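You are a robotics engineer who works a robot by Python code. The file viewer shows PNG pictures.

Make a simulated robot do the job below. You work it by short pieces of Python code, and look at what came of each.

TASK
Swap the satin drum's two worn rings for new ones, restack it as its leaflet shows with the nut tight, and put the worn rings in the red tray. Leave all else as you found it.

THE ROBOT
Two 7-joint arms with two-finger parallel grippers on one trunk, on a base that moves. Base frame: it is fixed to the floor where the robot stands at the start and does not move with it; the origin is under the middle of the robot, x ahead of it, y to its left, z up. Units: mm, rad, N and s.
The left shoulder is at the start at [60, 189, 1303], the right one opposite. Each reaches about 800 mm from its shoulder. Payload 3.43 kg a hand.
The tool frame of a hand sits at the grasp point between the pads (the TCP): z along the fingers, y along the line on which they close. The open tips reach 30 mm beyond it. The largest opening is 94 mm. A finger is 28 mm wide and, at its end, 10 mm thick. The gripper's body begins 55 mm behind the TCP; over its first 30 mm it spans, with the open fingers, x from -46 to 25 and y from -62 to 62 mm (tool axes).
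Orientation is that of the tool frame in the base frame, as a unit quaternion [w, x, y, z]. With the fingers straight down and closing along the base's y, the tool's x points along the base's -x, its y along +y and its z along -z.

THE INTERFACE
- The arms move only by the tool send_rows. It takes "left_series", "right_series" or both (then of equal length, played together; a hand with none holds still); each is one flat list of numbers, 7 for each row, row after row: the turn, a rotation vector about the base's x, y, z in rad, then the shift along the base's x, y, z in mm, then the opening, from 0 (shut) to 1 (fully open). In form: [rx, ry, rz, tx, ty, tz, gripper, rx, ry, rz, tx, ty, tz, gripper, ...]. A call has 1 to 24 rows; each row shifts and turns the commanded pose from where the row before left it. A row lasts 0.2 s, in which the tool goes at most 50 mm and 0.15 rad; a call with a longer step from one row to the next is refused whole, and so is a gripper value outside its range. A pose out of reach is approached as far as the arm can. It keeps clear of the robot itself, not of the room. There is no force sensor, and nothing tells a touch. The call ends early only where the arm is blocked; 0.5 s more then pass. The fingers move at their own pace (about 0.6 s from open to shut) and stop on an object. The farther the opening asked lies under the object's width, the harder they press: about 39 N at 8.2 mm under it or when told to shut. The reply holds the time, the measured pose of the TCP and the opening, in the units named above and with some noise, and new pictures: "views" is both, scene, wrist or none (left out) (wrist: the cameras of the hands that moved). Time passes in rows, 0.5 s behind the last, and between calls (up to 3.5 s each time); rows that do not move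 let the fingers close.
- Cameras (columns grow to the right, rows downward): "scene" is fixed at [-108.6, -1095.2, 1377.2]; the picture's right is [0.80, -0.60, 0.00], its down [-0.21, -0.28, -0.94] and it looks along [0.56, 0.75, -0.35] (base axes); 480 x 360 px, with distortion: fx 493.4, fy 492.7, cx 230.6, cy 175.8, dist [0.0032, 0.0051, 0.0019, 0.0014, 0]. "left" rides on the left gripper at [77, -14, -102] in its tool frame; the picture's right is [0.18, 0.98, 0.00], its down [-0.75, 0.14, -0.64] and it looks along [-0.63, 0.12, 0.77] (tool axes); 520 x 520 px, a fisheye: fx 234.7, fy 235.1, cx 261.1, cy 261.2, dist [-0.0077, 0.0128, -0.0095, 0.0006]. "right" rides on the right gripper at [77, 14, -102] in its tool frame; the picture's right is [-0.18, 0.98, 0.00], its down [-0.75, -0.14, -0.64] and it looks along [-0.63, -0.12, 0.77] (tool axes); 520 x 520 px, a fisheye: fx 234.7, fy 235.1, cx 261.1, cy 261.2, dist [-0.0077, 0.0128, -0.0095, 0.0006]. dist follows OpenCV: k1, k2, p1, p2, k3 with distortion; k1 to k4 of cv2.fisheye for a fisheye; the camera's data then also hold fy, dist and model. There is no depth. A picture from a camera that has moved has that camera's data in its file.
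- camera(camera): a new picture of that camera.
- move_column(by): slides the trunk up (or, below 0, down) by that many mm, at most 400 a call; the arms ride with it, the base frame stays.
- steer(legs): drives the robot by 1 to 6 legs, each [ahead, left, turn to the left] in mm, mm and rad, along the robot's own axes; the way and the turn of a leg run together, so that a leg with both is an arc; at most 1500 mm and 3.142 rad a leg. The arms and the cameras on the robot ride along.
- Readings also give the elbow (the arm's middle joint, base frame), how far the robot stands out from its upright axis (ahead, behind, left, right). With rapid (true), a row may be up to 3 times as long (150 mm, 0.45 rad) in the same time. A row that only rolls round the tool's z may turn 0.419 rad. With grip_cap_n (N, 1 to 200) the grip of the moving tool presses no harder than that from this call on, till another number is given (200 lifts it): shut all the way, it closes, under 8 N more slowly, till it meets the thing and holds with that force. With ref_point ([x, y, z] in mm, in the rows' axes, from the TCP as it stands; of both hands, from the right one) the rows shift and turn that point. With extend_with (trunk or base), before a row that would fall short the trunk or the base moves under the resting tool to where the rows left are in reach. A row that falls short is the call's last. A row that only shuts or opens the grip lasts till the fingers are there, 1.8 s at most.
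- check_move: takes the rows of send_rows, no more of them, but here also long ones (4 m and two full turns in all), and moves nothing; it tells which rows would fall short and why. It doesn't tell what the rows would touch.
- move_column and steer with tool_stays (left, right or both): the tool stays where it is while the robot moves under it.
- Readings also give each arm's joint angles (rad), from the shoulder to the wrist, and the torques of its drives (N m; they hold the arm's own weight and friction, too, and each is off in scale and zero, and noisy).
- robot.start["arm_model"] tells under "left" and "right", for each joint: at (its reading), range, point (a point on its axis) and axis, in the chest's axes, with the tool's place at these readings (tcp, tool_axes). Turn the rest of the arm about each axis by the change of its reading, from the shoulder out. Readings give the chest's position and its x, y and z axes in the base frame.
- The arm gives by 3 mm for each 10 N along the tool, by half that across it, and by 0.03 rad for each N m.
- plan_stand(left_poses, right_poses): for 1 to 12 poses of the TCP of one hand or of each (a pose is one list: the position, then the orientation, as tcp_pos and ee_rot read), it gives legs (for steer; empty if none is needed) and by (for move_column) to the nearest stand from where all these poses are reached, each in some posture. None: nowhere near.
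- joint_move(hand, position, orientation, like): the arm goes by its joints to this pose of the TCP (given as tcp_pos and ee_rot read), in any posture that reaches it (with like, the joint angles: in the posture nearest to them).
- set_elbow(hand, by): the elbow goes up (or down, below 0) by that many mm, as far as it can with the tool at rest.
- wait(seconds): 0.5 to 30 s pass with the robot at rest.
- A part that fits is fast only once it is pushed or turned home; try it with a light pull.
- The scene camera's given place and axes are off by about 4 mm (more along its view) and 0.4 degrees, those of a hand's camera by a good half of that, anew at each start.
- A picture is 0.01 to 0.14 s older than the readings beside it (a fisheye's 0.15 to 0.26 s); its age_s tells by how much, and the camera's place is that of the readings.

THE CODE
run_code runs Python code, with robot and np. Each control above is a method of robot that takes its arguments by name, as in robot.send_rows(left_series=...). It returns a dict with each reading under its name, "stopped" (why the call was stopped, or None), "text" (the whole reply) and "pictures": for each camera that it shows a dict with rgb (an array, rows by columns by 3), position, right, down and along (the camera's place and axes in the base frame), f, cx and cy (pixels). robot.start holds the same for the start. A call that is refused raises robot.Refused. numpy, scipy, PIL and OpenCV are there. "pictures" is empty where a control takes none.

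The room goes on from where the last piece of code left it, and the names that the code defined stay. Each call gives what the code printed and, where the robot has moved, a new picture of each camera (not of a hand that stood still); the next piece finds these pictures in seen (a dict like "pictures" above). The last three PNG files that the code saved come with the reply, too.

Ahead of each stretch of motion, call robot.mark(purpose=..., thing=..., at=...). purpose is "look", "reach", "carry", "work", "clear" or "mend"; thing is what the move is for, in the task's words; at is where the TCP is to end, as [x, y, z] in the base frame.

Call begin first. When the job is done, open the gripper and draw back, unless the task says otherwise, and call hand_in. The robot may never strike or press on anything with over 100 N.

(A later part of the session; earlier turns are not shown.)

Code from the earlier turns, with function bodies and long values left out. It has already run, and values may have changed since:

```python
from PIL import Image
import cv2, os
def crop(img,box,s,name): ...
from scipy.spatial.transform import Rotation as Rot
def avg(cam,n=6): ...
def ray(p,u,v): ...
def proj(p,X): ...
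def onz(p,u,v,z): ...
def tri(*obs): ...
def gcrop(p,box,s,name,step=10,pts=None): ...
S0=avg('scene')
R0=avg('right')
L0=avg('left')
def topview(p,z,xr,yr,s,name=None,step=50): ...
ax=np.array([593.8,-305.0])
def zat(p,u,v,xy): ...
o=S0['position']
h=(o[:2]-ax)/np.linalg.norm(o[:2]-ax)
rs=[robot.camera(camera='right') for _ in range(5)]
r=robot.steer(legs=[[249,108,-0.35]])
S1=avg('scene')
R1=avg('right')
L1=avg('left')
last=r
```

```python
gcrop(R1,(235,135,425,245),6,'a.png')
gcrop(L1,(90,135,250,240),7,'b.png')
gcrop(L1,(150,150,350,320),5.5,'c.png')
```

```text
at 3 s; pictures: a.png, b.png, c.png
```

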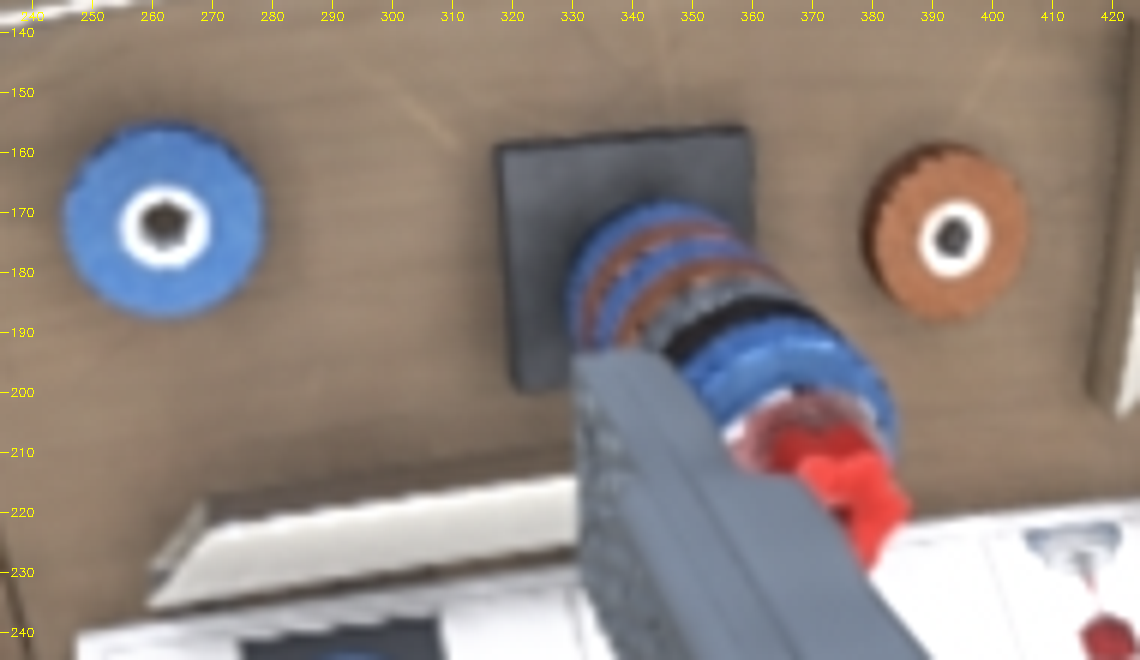

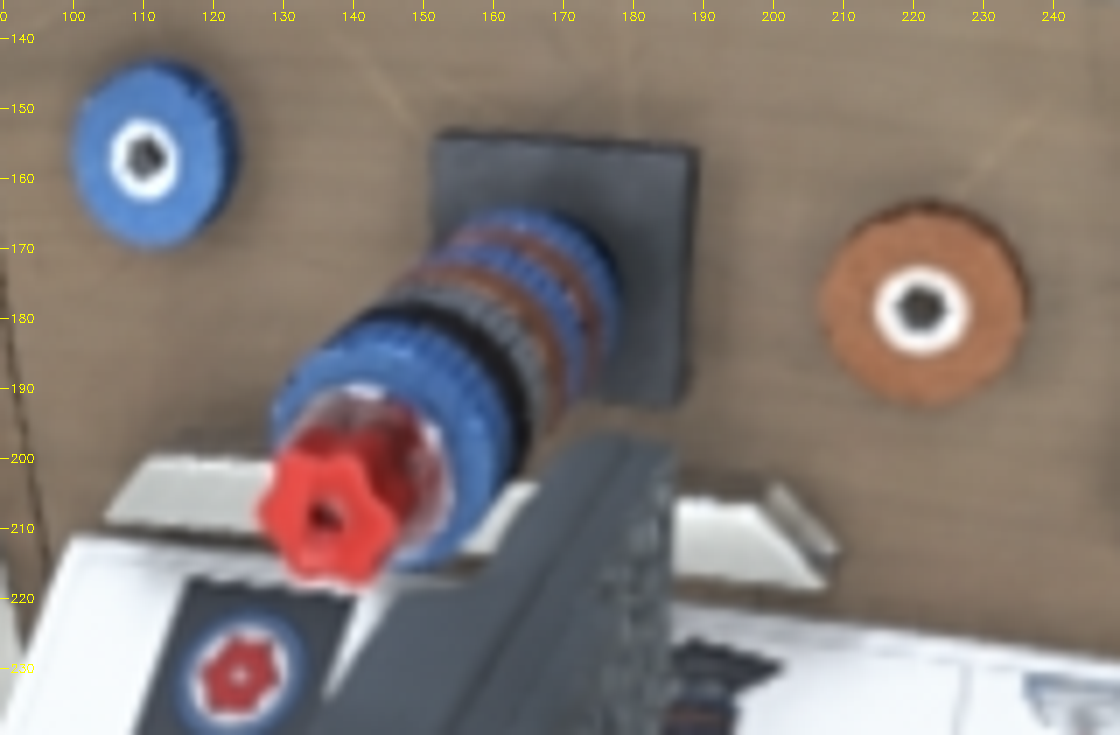

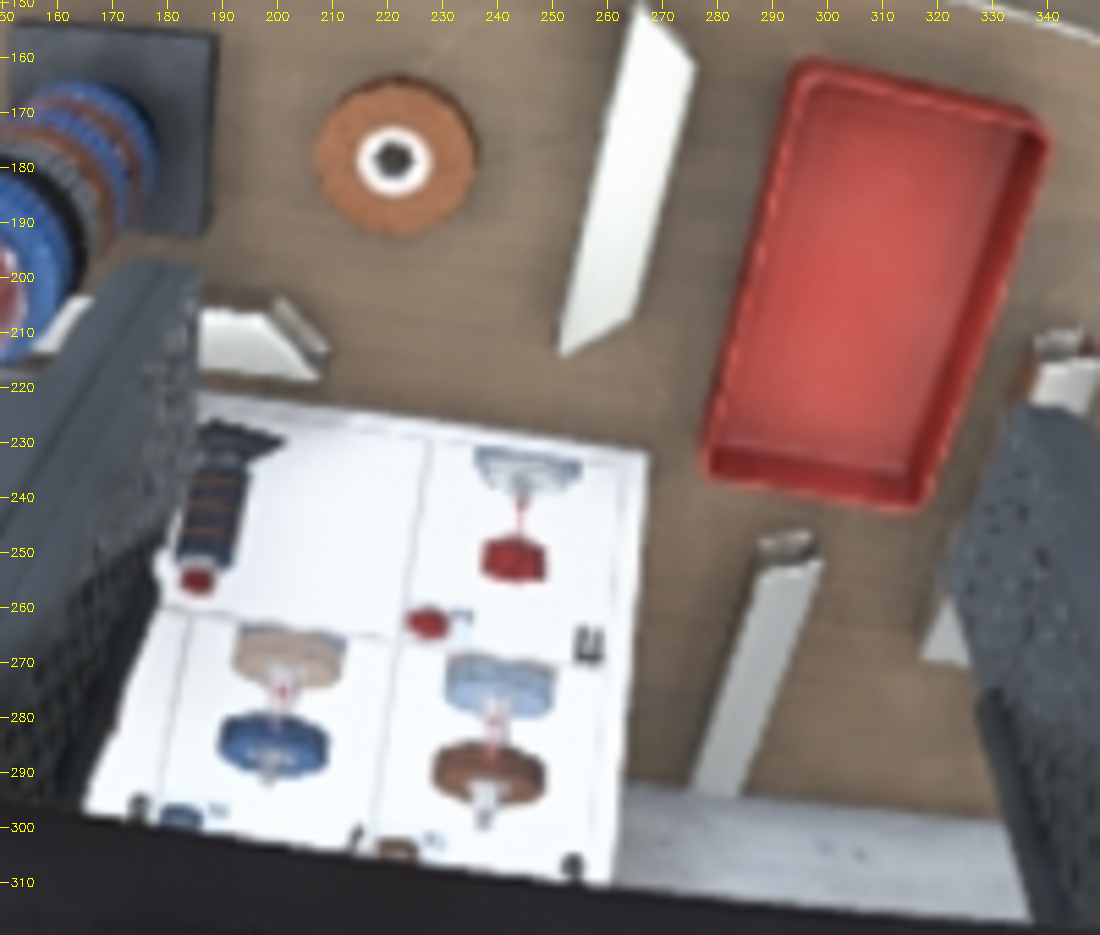

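```python
from scipy.optimize import least_squares
views={'S':(S0,'s'),'R0':(R0,'r'),'L0':(L0,'l'),'R1':(R1,'r'),'L1':(L1,'l')}
obs={'blue':{'S':(279.4,272.5),'R0':(243.5,231),'L0':(96.5,202),'R1':(262.2,172.3),'L1':(110.2,157.3)},
'brown':{'S':(254.6,222.4),'L0':(181,251),'R1':(393.7,174.3),'L1':(221.2,178.9)},
'nut':{'S':(272,183.2),'L1':(135.9,208.4),'R1':(375,220.5)},
'fr':{'S':(260.5,253),'R0':(292.5,234.3),'R1':(318.3,159.5),'L1':(151.5,154.3)},
'fl':{'S':(250,238),'R0':(327.3,240),'R1':(359.3,156.5),'L1':(188,156.3)},
'br':{'S':(291.5,248),'R0':(284,263.5),'R1':(321.5,199.7)}}
def adj(p,c,e=None):
    A=np.stack([p['right'],p['down'],p['along']],1); U,_,Vt=np.linalg.svd(A);A=U@Vt
    q=dict(p); q['position']=p['position']+A@c[:3]; A=A@Rot.from_rotvec(c[3:6]).as_matrix()
    if e is not None:
        q['position']=q['position']+e[:3]; A=Rot.from_rotvec(e[3:6]).as_matrix()@A
    q['right'],q['down'],q['along']=A.T; return q
def bundle(views,obs,sp=0.8,sr=0.001):
    names=list(obs); vn=list(views)
    X0=np.array([tri(*[(views[v][0],*uv) for v,uv in obs[n].items()])[0] for n in names])
    def un(x):
        return dict(zip('srl',x[:18].reshape(3,6))),dict(zip(vn,x[18:18+6*len(vn)].reshape(-1,6))),dict(zip(names,x[18+6*len(vn):].reshape(-1,3)))
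    def f(x):
        C,E,X=un(x); res=[]
        for k,s in zip('srl',(1,.6,.6)): res+=list(C[k][:3]/(3*s))+list(C[k][3:]/(0.005*s))
        for v in vn: res+=list(E[v][:3]/sp)+list(E[v][3:]/sr)
        V={v:adj(views[v][0],C[views[v][1]],E[v]) for v in vn}
        for n in names:
            for v,uv in obs[n].items(): res+=list((proj(V[v],X[n])[0]-uv)/0.4)
        return np.array(res)
    s=least_squares(f,np.r_[np.zeros(18+6*len(vn)),X0.ravel()],x_scale='jac'); return un(s.x)+(s,)
C,E,X,s=bundle(views,obs)
print(s.cost); 
for k in C: print(k,C[k][:3],C[k][3:]*1000)
for k in X: print(k,X[k])
L1a=adj(L1,C['l'],E['L1'])
n=X['nut']
topview(L1a,n[2],(n[0]-40,n[0]+40),(n[1]-40,n[1]+40),10,'a.png',step=10);
topview(L1a,806,(480,850),(-520,100),1.8,'b.png',step=50);
```

```text
5.508537911850094
s [-1.2  0.2 -0.4] [-2.2  0.4  0.1]
r [-0.5  1.8 -0.5] [-0.6  1.4 -1.1]
l [ 0.4 -1.4  0.8] [ 0.1 -0.   1.5]
blue [ 518.7 -421.7  816.5]
brown [ 632.6 -200.5  815.8]
nut [ 596.1 -302.9  966.7]
fr [ 546.2 -326.6  812. ]
fl [ 573.2 -254.5  811.4]
br [ 619.4 -353.2  812.8]
at 3 s; pictures: a.png, b.png
```

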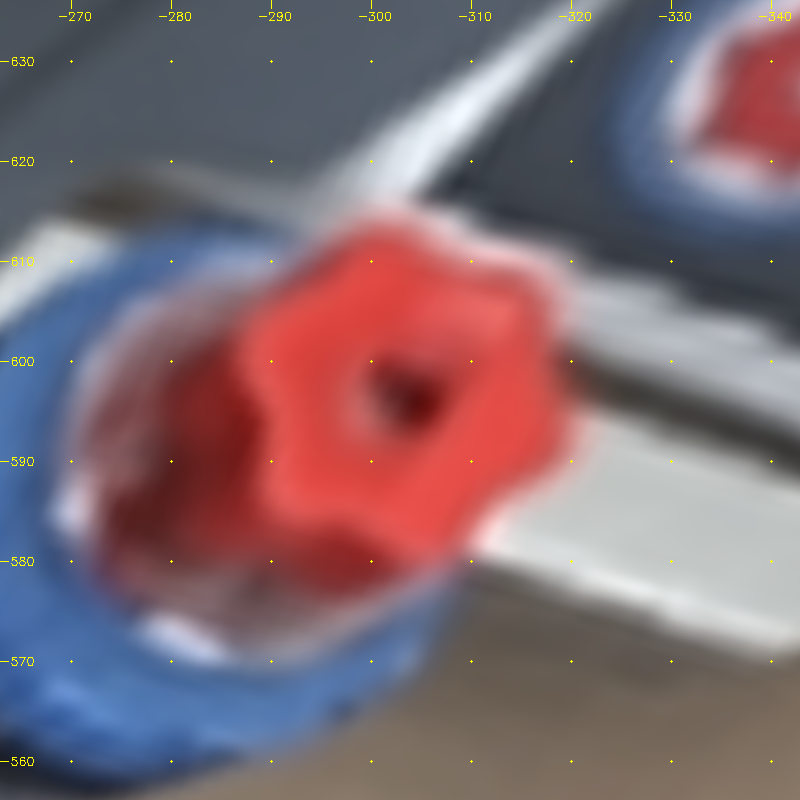

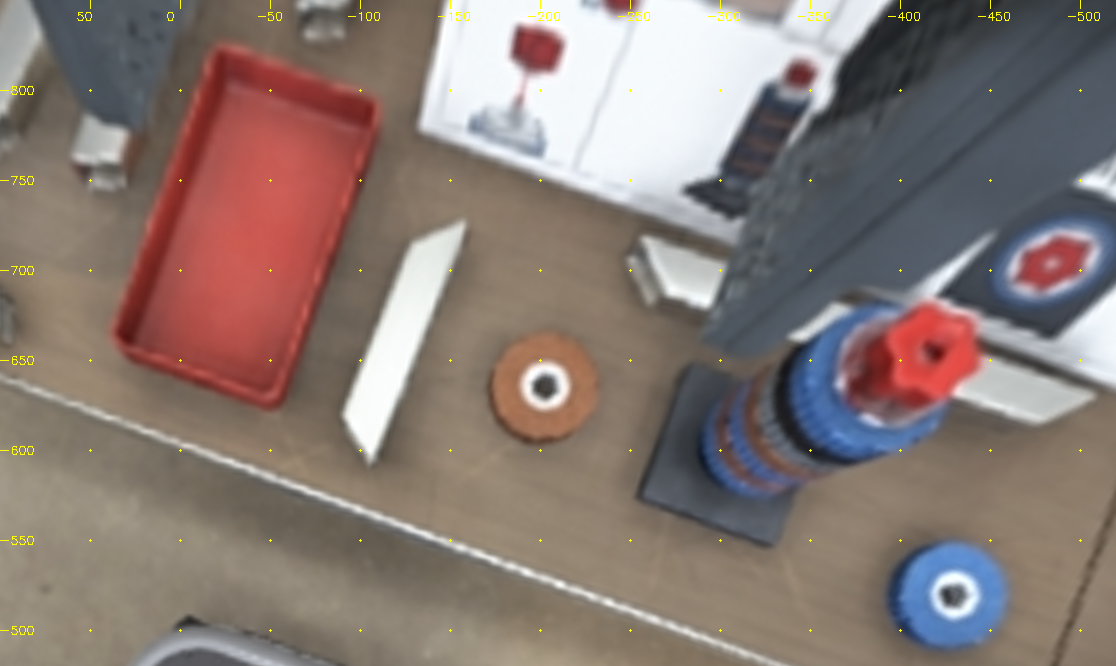

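```python
def Rq(q): return Rot.from_quat([q[1],q[2],q[3],q[0]])
def qR(R): x,y,z,w=R.as_quat(); return [w,x,y,z]
RD=Rq([0,0,1,0])
def Ryaw(deg): return Rot.from_euler('z',deg,degrees=True)*RD
def yawof(q): 
    y=Rq(q).apply([0,1,0]); return np.degrees(np.arctan2(y[1],y[0]))-90
def toolcam(hand,c=np.zeros(6)):
    s=1 if hand=='right' else -1
    p0=R0 if hand=='right' else L0
    Rt=Rq(robot.start[hand+'_ee_rot']); 
    p=dict(p0); p['position']=Rt.inv().apply(p0['position']-np.array(robot.start[hand+'_tcp_pos']))
    for k in ['right','down','along']: p[k]=Rt.inv().apply(p0[k])
    return adj(p,c)
T=toolcam('right'); print(T['position'],T['right']*100,T['down']*100,T['along']*100)
T1=dict(R1); Rt=Rq(last['right_ee_rot']); print(Rt.inv().apply(R1['position']-np.array(last['right_tcp_pos'])),[Rt.inv().apply(R1[k])*100 for k in ['right','down','along']])
T=toolcam('right',C['r'])
pts=proj(T,np.array([[x,y,z] for x in(-14,14) for y in (-57,-47,47,57) for z in (30,20,10,0)],float))
gcrop(R1,(110,170,420,330),3.6,'a.png',step=20,pts=pts)
gcrop(S1,(225,70,300,185),8,'b.png',pts=proj(adj(S1,C['s']),np.array(last['right_tcp_pos'])+Rt.apply(np.array([[x,y,z] for x in(-14,14) for y in (-57,-47,47,57) for z in (30,0)],float))))
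print(tri((S1,332,112.5),(R1,457,350)))
def P(x,y,z,yaw): return [x,y,z]+qR(Ryaw(yaw))
print(robot.plan_stand(right_poses=[P(596,-304,985,-168),P(596,-304,1040,131),P(519,-422,835,-20),P(633,-200,835,-20),P(682,-28,840,70),P(750,-53,840,70)])['text'])
```

```text
[  76.5   16.3 -101.2] [-18.6  98.3   0. ] [-75.3 -14.2 -64.2] [-63.1 -12.   76.6]
[  77.2   15.5 -100.2] [array([-18.5,  98.3,   0.2]), array([-75.5, -14.1, -64.1]), array([-62.9, -12.1,  76.8])]
(array([ 895.1, -202.5, 1072.1]), [2.9, 2.9])
legs: [[0.0, 0.0, 0.524]]
by: 0.0
at 3 s; pictures: scene, a.png, b.png
```

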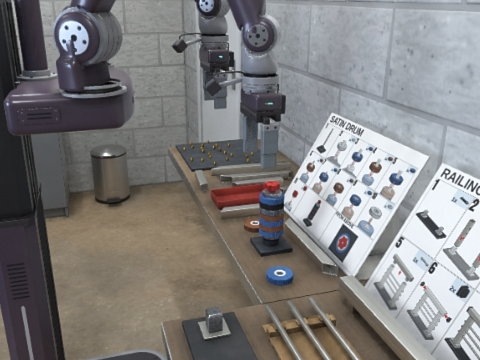

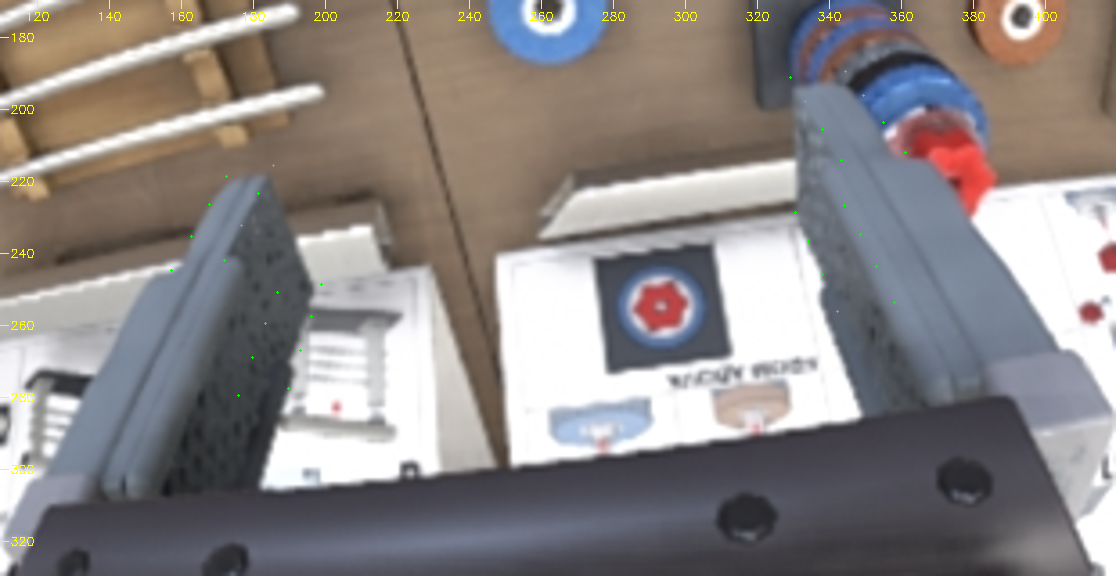

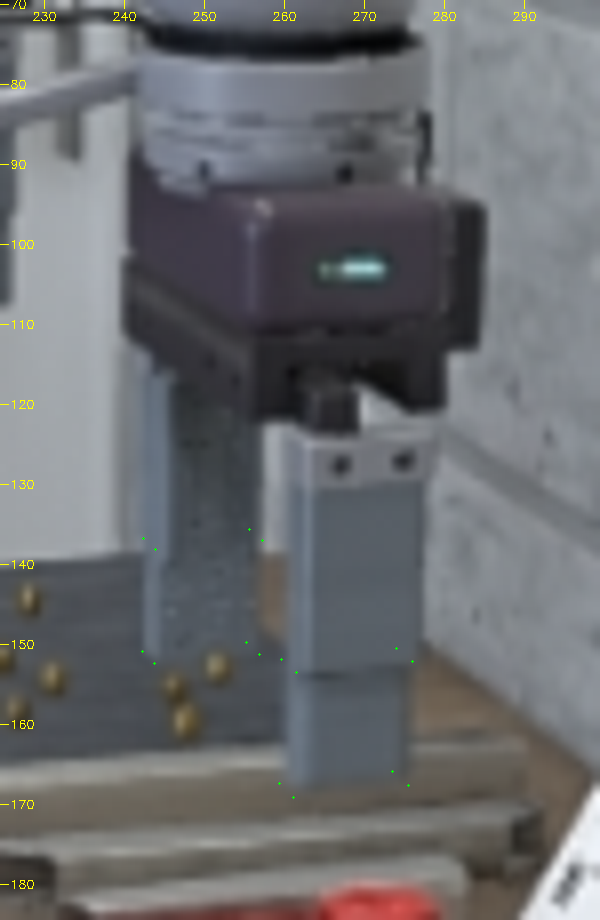

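```python
# tool pose from the (steady) camera pose
def camA(p):
    A=np.stack([p['right'],p['down'],p['along']],1); U,_,Vt=np.linalg.svd(A); return U@Vt
def nominal(s):
    al=np.array([-0.63,-0.118*s,0.768]); ri=np.array([-0.1842*s,0.9829,0]); 
    A=np.stack([ri,np.cross(al,ri),al],1); U,_,Vt=np.linalg.svd(A); return np.array([77,14.4*s,-101.5]),U@Vt
def tcp_from(p,hand='right'):
    t,A=nominal(1 if hand=='right' else -1); Rm=camA(p)@A.T
    return p['position']-Rm@t,Rot.from_matrix(Rm)
for p,h in((R0,'right'),(R1,'right'),(L0,'left'),(L1,'left')):
    t,R=tcp_from(p,h); print(h,t,np.round(qR(R),4).tolist())
cmd={'right':[tcp_from(R1)[0],-20.3,1.0],'left':[tcp_from(L1,'left')[0],-20.3,1.0]}
LOG=[]
def plan(hand,wps,step=40,rot=0.145):
    """wps: (xyz,yaw,grip[,n rows]); straight pieces"""
    p,y,g=cmd[hand]; p=np.array(p,float); rows=[]
    for w in wps:
        q=np.array(w[0],float); yy=w[1]; gg=w[2]
        n=max(1,int(np.ceil(np.linalg.norm(q-p)/step)),int(np.ceil(abs(np.radians(yy-y))/rot)))
        if len(w)>3: n=max(n,w[3])
        for i in range(n): rows.append([0,0,np.radians(yy-y)/n,*((q-p)/n),g+(gg-g)*(i+1)/n])
        p,y,g=q,yy,gg
    return rows,[p,y,g]
def flat(rows): return [float(v) for r in rows for v in r]
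def show(r,h='right'):
    print('t',r['time_s'],'stop',r['stopped'],'tcp',r[h+'_tcp_pos'],'yaw %.1f'%yawof(r[h+'_ee_rot']),'q',r[h+'_ee_rot'],'open',r[h+'_opening'],'\n  j',r[h+'_joint angles'],'tq',r[h+'_joint torques'])
def go(wps,left=None,step=40,rot=0.145,quiet=False,**kw):
    global last
    rows,end=plan('right',wps,step,rot); lrows=None
    if left:
        lrows,lend=plan('left',left,step)
        n=max(len(rows),len(lrows))
        rows+=[[0]*6+[end[2]]]*(n-len(rows)); lrows+=[[0]*6+[lend[2]]]*(n-len(lrows))
    for i in range(0,len(rows),24):
        a=dict(right_series=flat(rows[i:i+24]))
        if lrows: a['left_series']=flat(lrows[i:i+24])
        last=robot.send_rows(**a,**kw); LOG.append(last)
        if last['stopped']: print('STOPPED',last['text']); return last
    cmd['right']=end
    if left: cmd['left']=lend
    if not quiet: show(last)
    return last
W=[([596.2,-303.6,1025],-168.4,0.62)]
WL=[([690,200,1153],-20.3,1.0,18)]
print(robot.check_move(right_series=flat(plan('right',W)[0]),left_series=flat(plan('left',WL)[0]))['text'])
```

```text
right [ 356.4 -356.  1102.8] [0.0001, -0.0001, 1.0, 0.0006]
right [ 474.  -397.1 1103.5] [-0.0003, 0.1767, 0.9843, -0.0002]
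left [ 346.7  -56.1 1153. ] [0.0004, -0.0002, 1.0, 0.0006]
left [ 570.6 -112.1 1153.3] [0.0001, 0.1758, 0.9844, 0.0009]
every row is in reach
at 3 s; pictures: scene
```

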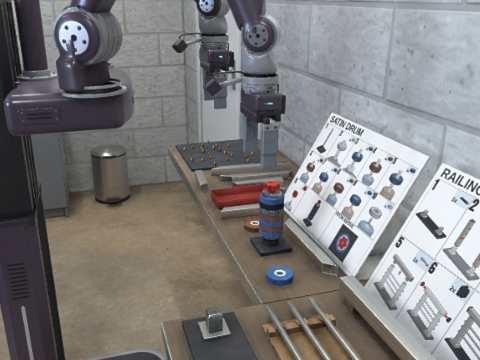

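```python
robot.mark(purpose="reach",thing="nut of the satin drum",at=[596,-304,984])
go(W,left=WL)
R2=avg('right');S2=avg('scene')
print(tcp_from(R2)[0],yawof(qR(tcp_from(R2)[1])))
gcrop(R2,(180,110,350,290),6,'a.png')
gcrop(S2,(235,130,315,260),8,'b.png')
```

```text
t 7.1 stop None tcp [594.9, -302.4, 1023.8] yaw -168.3 q [0.0, 0.995, 0.102, -0.001] open 58.1 
  j [0.099, 0.654, 0.421, 1.717, 0.0, 0.347, 2.484] tq [-0.9, -14.19, -8.71, -2.72, -0.06, 0.06, -0.01]
[ 594.2 -302.7 1025.5] -168.1280785034565
at 7 s; pictures: scene, right, left, a.png, b.png
```

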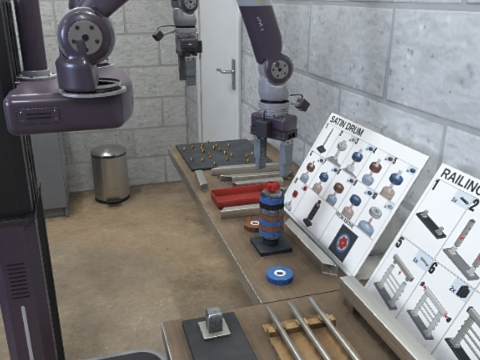

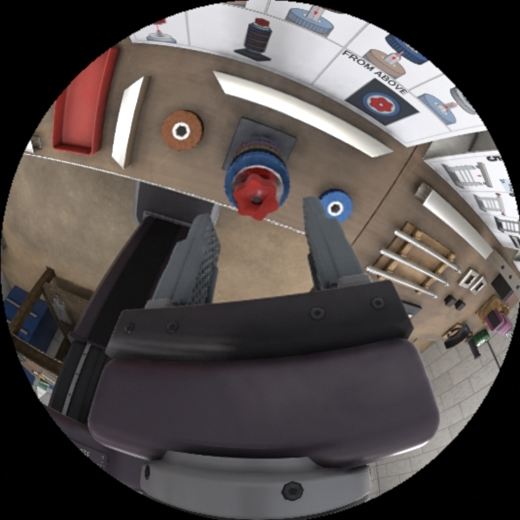

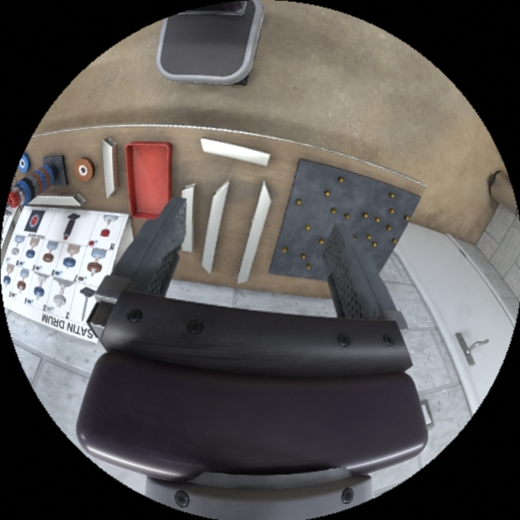

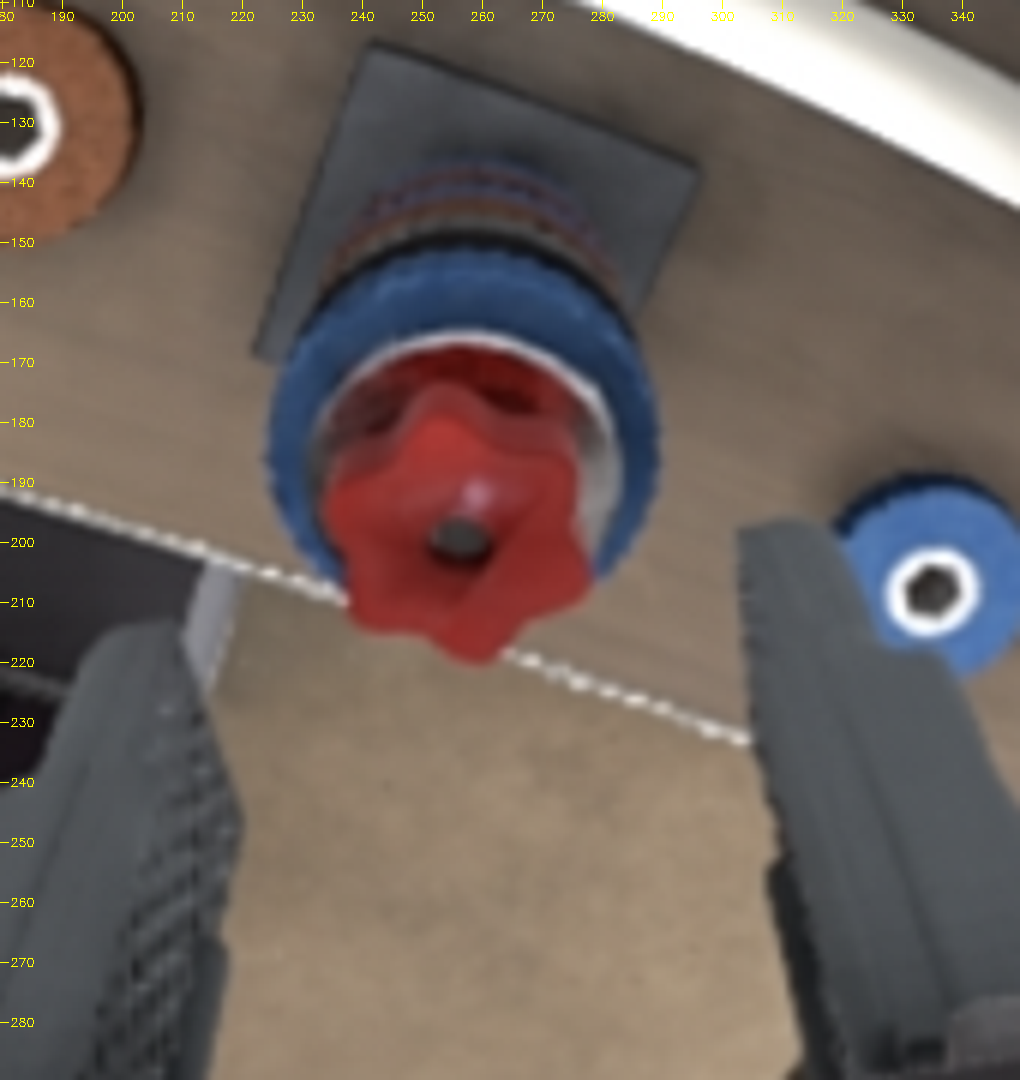

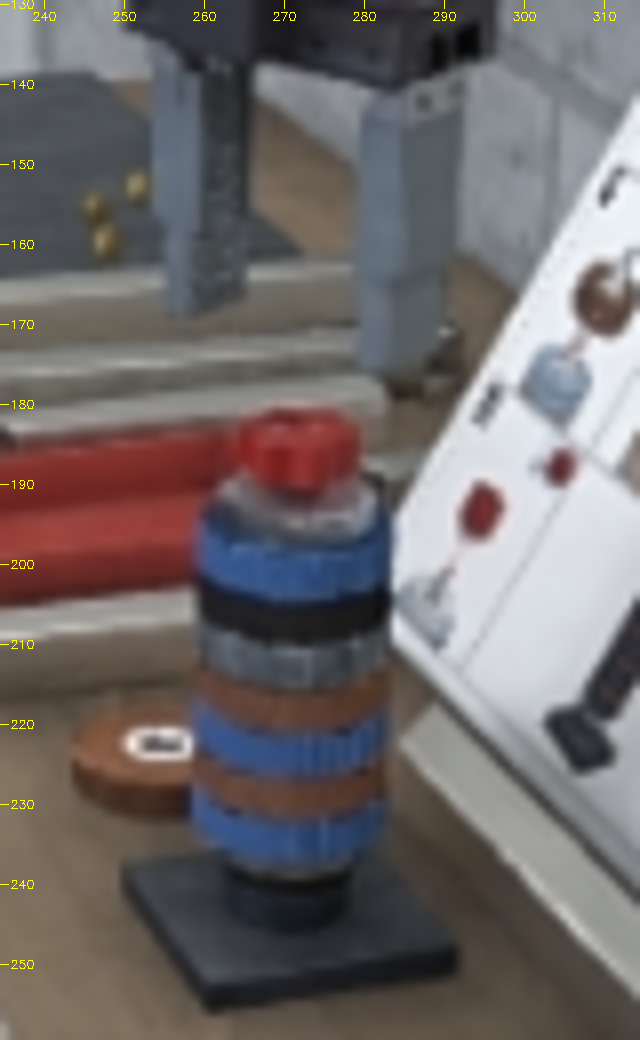

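```python
views['R2']=(R2,'r')
obs['blue']['R2']=(335,208.2); obs['brown']['R2']=(181.3,130.5); obs['nut']['R2']=(256.3,200)
obs['fl']['R2']=(221.7,168.8); obs['br']['R2']=(296,138.5); obs['bl']={'R2':(241,117.5),'L1':(186.3,192.7)}
C,E,X,s=bundle(views,obs)
print(s.cost); 
for k in C: print(k,C[k][:3],C[k][3:]*1000)
for k in E: print(k,E[k][:3],E[k][3:]*1000)
for k in X: print(k,X[k])
print('plate centre',np.mean([X[k] for k in('fr','fl','br','bl')],0))
R2a=adj(R2,C['r']); n=X['nut']
print('nut in R2 alone',onz(R2a,256.3,200,n[2]))
topview(R2a,n[2],(n[0]-40,n[0]+40),(n[1]-40,n[1]+40),10,'a.png',step=10);
Sa=adj(S2,C['s'],E['S']); ax=n[:2]
for v,r in [(186,17),(191,17),(194,22),(196.5,22),(198.7,29),(204.5,29),(210,29),(215.5,29),(221,29),(226.5,29),(232,29),(237.2,29)]:
    print(v,zat(Sa,271,v,ax+h*r))
gcrop(R2,(120,0,520,170),3,'b.png',step=0)
L2=avg('left'); im=L2['rgb'][::-1,::-1].copy(); gcrop(im,(380,170,520,320),7,'c.png',step=0)
```

```text
10.679284576692888
s [-1.3  0.3  0.1] [-1.7 -0.8  1.7]
r [ 0.8  1.6 -1.1] [ 1.3  3.3 -0.8]
l [ 1.7 -1.6  1. ] [0.9 1.1 1.8]
S [-0.1  0.1 -0. ] [-0.   0.1  0. ]
R0 [ 0.2 -0.   0.4] [-0.  -0.3  0.1]
L0 [0.3 0.1 0.2] [ 0.  -0.3  0.1]
R1 [-0.1 -0.2 -0.1] [0.1 0.2 0.1]
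L1 [-0.4  0.4 -0.5] [ 0.3  0.4 -0.2]
R2 [ 0.1 -0.3  0.1] [-0.2 -0.2  0.1]
blue [ 518.5 -419.6  816. ]
brown [ 632.2 -198.4  815.5]
nut [ 596.3 -300.8  966. ]
fr [ 545.9 -324.1  811.6]
fl [ 572.8 -251.5  811.3]
br [ 619.  -350.5  812.4]
bl [ 645.4 -278.1  813.7]
plate centre [ 595.8 -301.1  812.2]
nut in R2 alone [ 596.3 -300.4  966. ]
Traceback (most recent call last):
  File "code12", line 16, in <module>
    print(v,zat(Sa,271,v,ax+h*r))
                         ~~^~~~
numpy._core._exceptions._UFuncNoLoopError: ufunc 'add' did not contain a loop with signature matching types (dtype('float64'), dtype('<U68')) -> None
at 7 s; pictures: a.png
```

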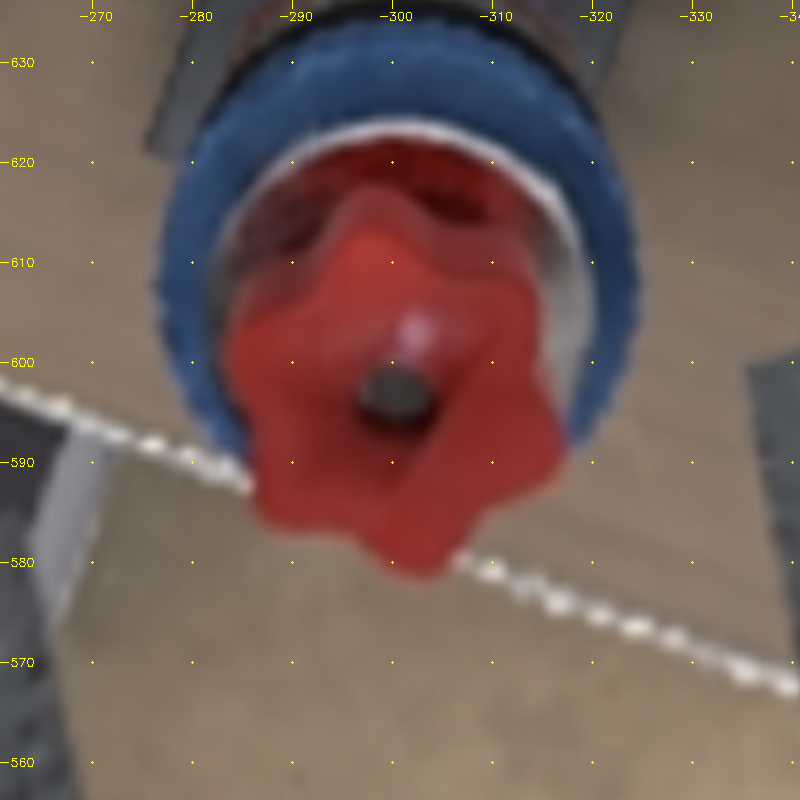

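```python
hh=(S0['position'][:2]-ax)/np.linalg.norm(S0['position'][:2]-ax)
for v,rr in [(186,17),(191,17),(194,22),(196.5,22),(198.7,29),(204.5,29),(210,29),(215.5,29),(221,29),(226.5,29),(232,29),(237.2,29)]:
    print(v,zat(Sa,271,v,ax+hh*rr))
gcrop(R2,(120,0,520,170),3,'b.png',step=0)
L2=avg('left'); im=L2['rgb'][::-1,::-1].copy(); gcrop(im,(380,170,520,320),7,'c.png',step=0)
def circ(c,z,r,n=48): a=np.linspace(0,2*np.pi,n,endpoint=False); return np.stack([c[0]+r*np.cos(a),c[1]+r*np.sin(a),np.full(n,z)],1)
pts=np.vstack([circ(ax,940,29),circ(ax,950,21),circ(ax,966,17.5)])
gcrop(R2,(210,140,300,230),10,'a.png',pts=proj(R2a,pts))
```

```text
186 [ 583.4 -312.1  965.5]
191 [ 583.7 -312.3  953.3]
194 [ 580.5 -316.2  947.9]
196.5 [ 580.6 -316.3  941.8]
198.7 [ 576.1 -321.6  939.3]
204.5 [ 576.4 -321.8  925. ]
210 [ 576.6 -322.1  911.3]
215.5 [ 576.9 -322.3  897.5]
221 [ 577.2 -322.6  883.6]
226.5 [ 577.4 -322.8  869.6]
232 [ 577.7 -323.   855.4]
237.2 [ 578.  -323.3  841.9]
at 7 s; pictures: b.png, c.png, a.png
```

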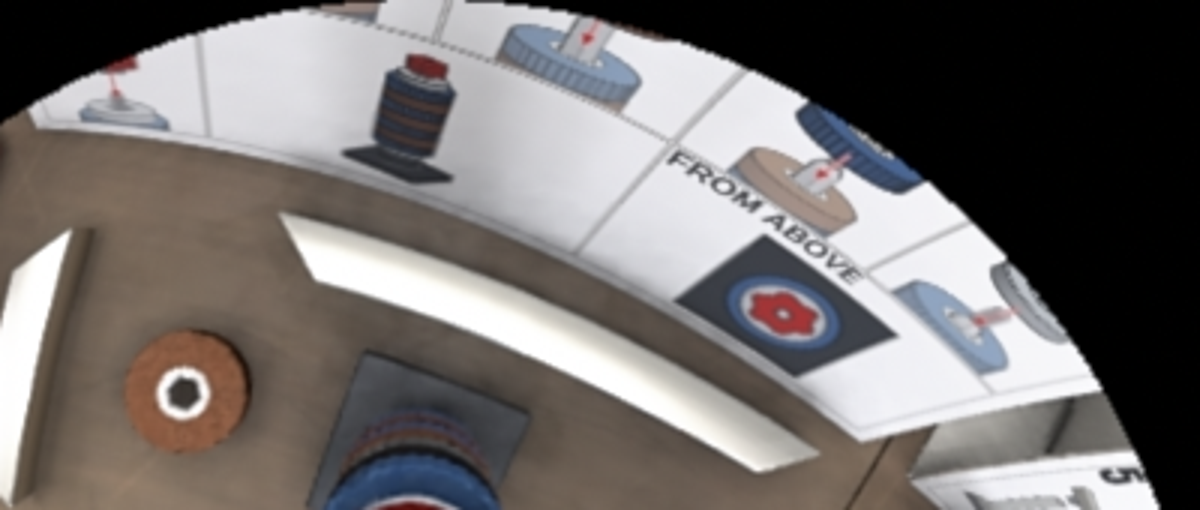

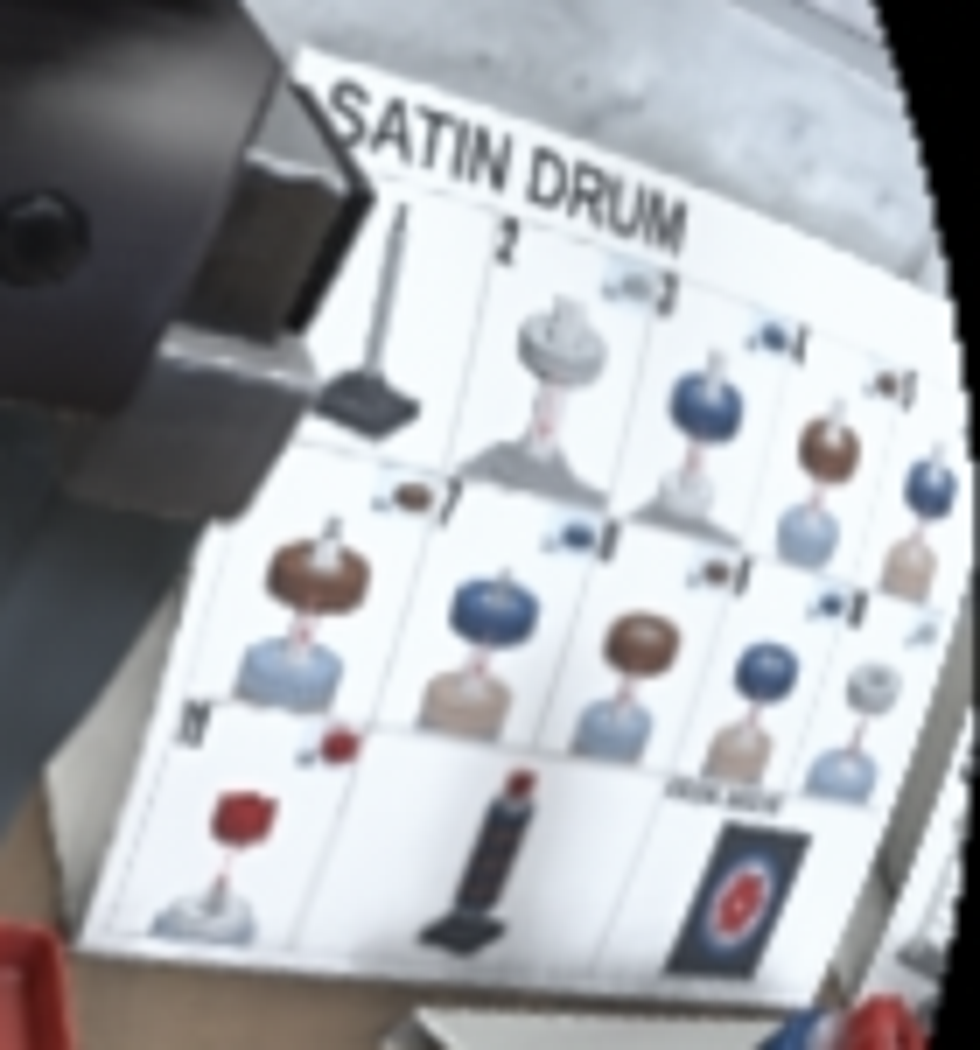

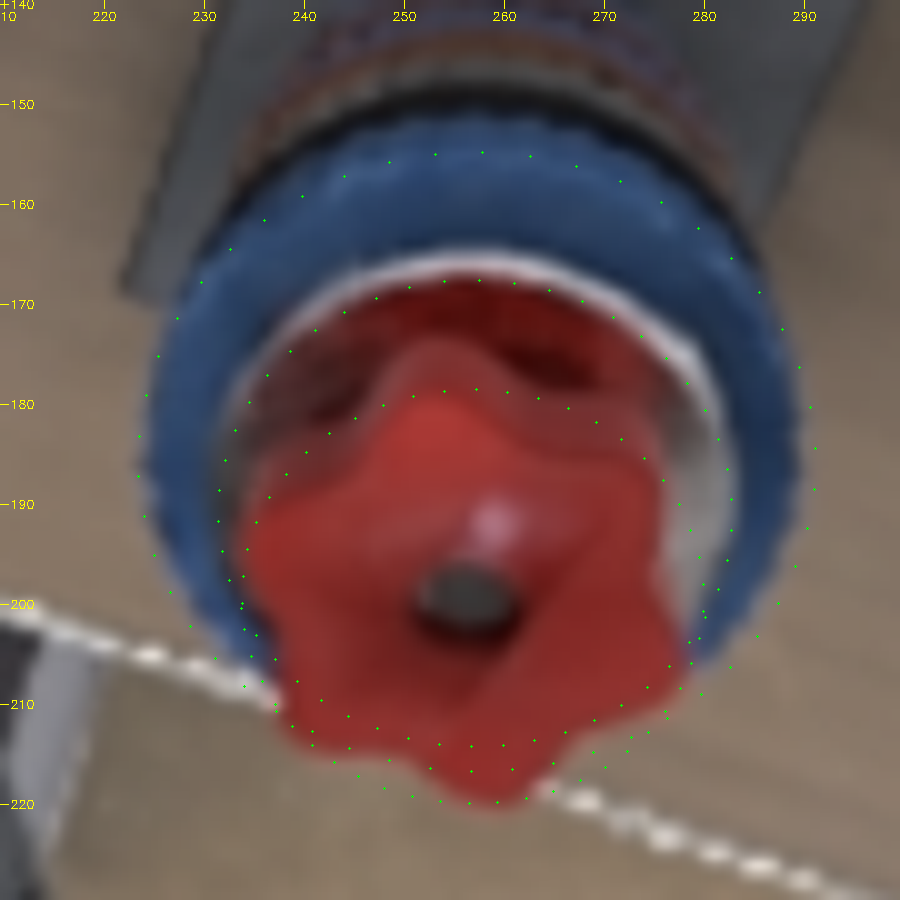

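```python
def sync(p=None):
    p=p or robot.camera(camera='right')['pictures']['right']
    t,R=tcp_from(p); return t,yawof(qR(R)),R
cmd['right'][0]=sync(R2)[0]
AX=np.array([596.2,-300.6])
def at(z,xy=None): xy=AX if xy is None else xy; return [xy[0],xy[1],z]
go([(at(1003),-168.4,0.55),(at(983),-168.4,0.5),(at(983),-168.4,0.0,1)])
R3=avg('right',3); print(sync(R3)[:2])
gcrop(R3,(190,150,330,290),7,'a.png')
robot.mark(purpose="work",thing="nut of the satin drum",at=at(983))
go([(at(983),-150,0.0,3)])
R4=avg('right',3); S4=avg('scene',3); print(sync(R4)[:2])
gcrop(R4,(190,130,330,290),6,'b.png')
gcrop(S4,(235,150,315,260),8,'c.png')
```

```text
t 8.4 stop None tcp [597.4, -302.0, 983.1] yaw -168.3 q [0.0, 0.995, 0.102, -0.001] open 29.4 
  j [0.091, 0.768, 0.45, 1.644, -0.009, 0.279, 2.501] tq [-1.78, -13.5, -7.34, -1.84, 0.2, 0.2, -0.01]
(array([ 597.3, -300.7,  983.7]), np.float64(-168.18390699378568))
t 9.4 stop None tcp [597.4, -302.0, 983.2] yaw -150.5 q [0.001, 0.967, 0.255, -0.001] open 29.4 
  j [0.091, 0.766, 0.452, 1.644, -0.01, 0.278, 2.192] tq [-1.67, -15.27, -8.57, -2.53, -0.19, -0.04, -0.13]
(array([ 597.2, -300.1,  983.2]), np.float64(-150.5351048291061))
at 9 s; pictures: scene, right, a.png, b.png, c.png
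```

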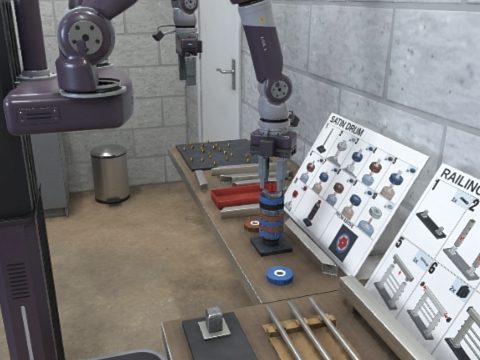

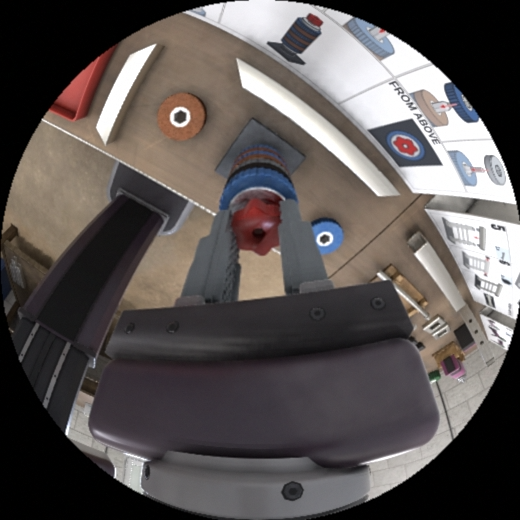

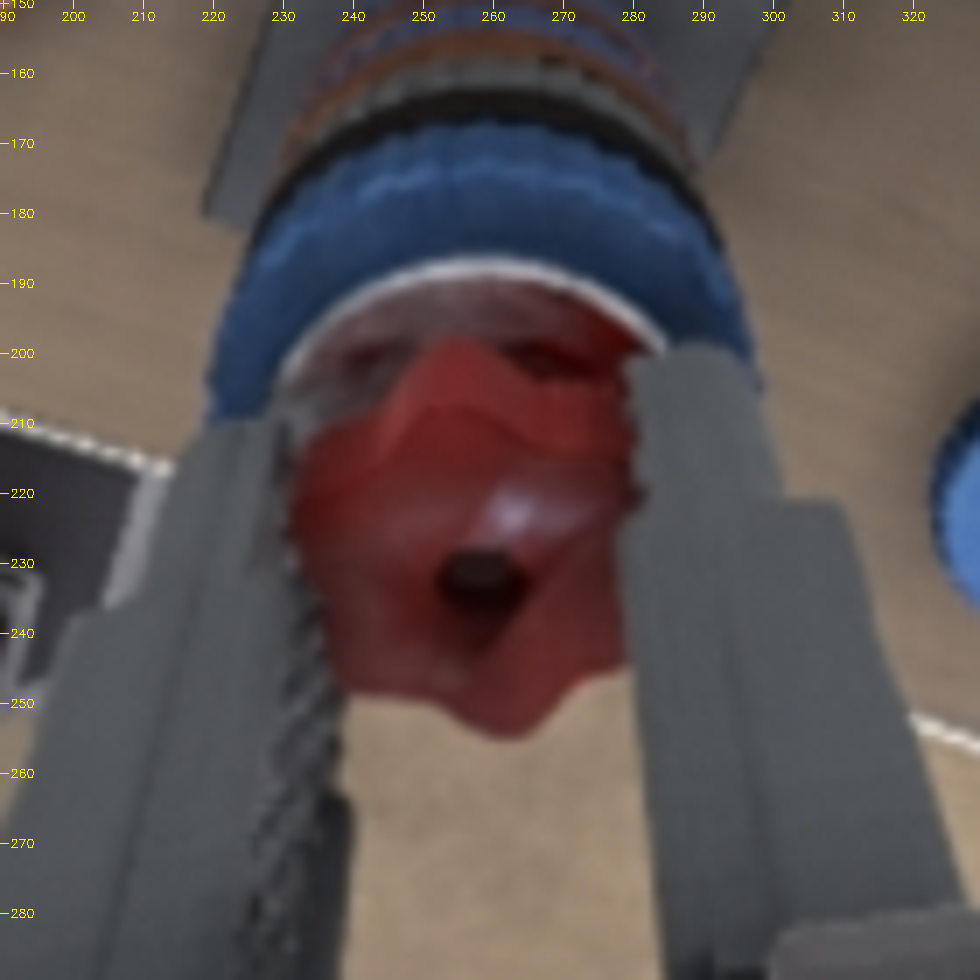

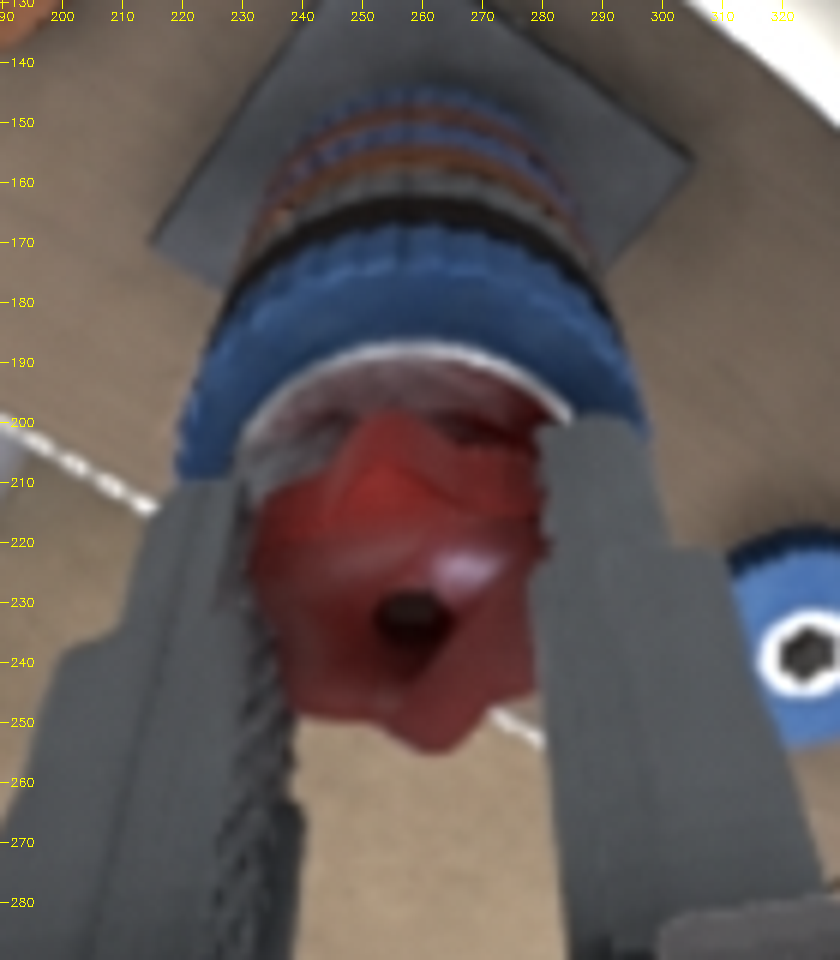

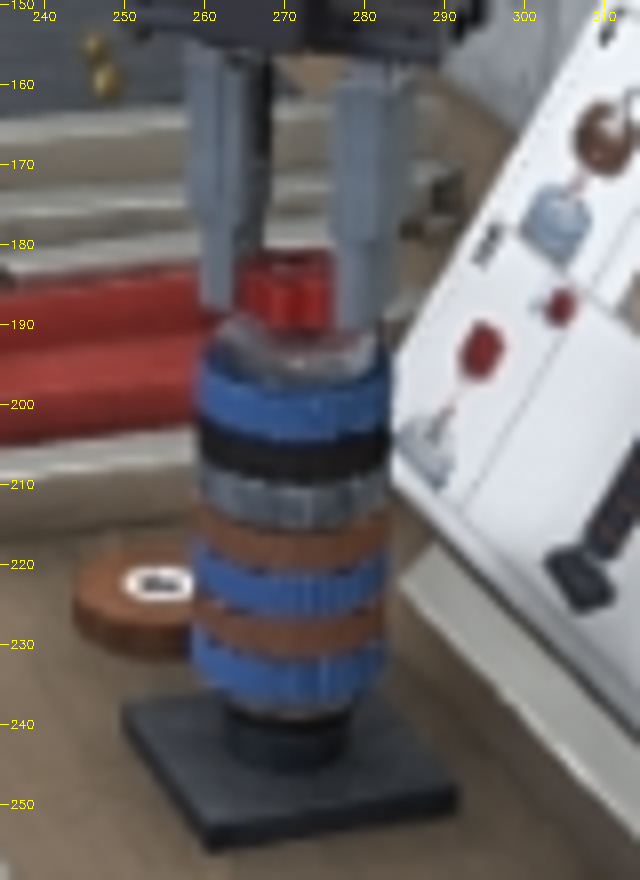

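```python
go([(at(983),11.6,0.0)],rot=0.36)
R5=avg('right',3); print(sync(R5)[:2])
go([(at(983),131.6,0.0)],rot=0.36)
R6=avg('right',3); S6=avg('scene',3); print(sync(R6)[:2])
gcrop(R5,(190,130,330,290),6,'a.png')
gcrop(R6,(190,130,330,290),6,'b.png')
gcrop(S6,(235,150,315,260),8,'c.png')
```

```text
t 11.3 stop None tcp [597.6, -301.3, 982.8] yaw 11.8 q [-0.001, -0.103, 0.995, 0.0] open 29.4 
  j [0.093, 0.756, 0.471, 1.63, -0.005, 0.284, -0.648] tq [-1.39, -13.92, -7.69, -2.32, -0.06, -0.04, 0.02]
(array([ 597.5, -302.3,  983. ]), np.float64(11.667475758053769))
t 13.0 stop None tcp [597.5, -301.3, 983.3] yaw -228.3 q [-0.001, 0.912, -0.409, 0.001] open 29.4 
  j [0.093, 0.744, 0.487, 1.625, 0.002, 0.279, -2.747] tq [-1.63, -13.18, -6.84, -1.47, 0.02, 0.48, -0.05]
(array([ 597.4, -300.4,  983.1]), np.float64(-228.28091956871336))
at 13 s; pictures: scene, right, a.png, b.png, c.png
```

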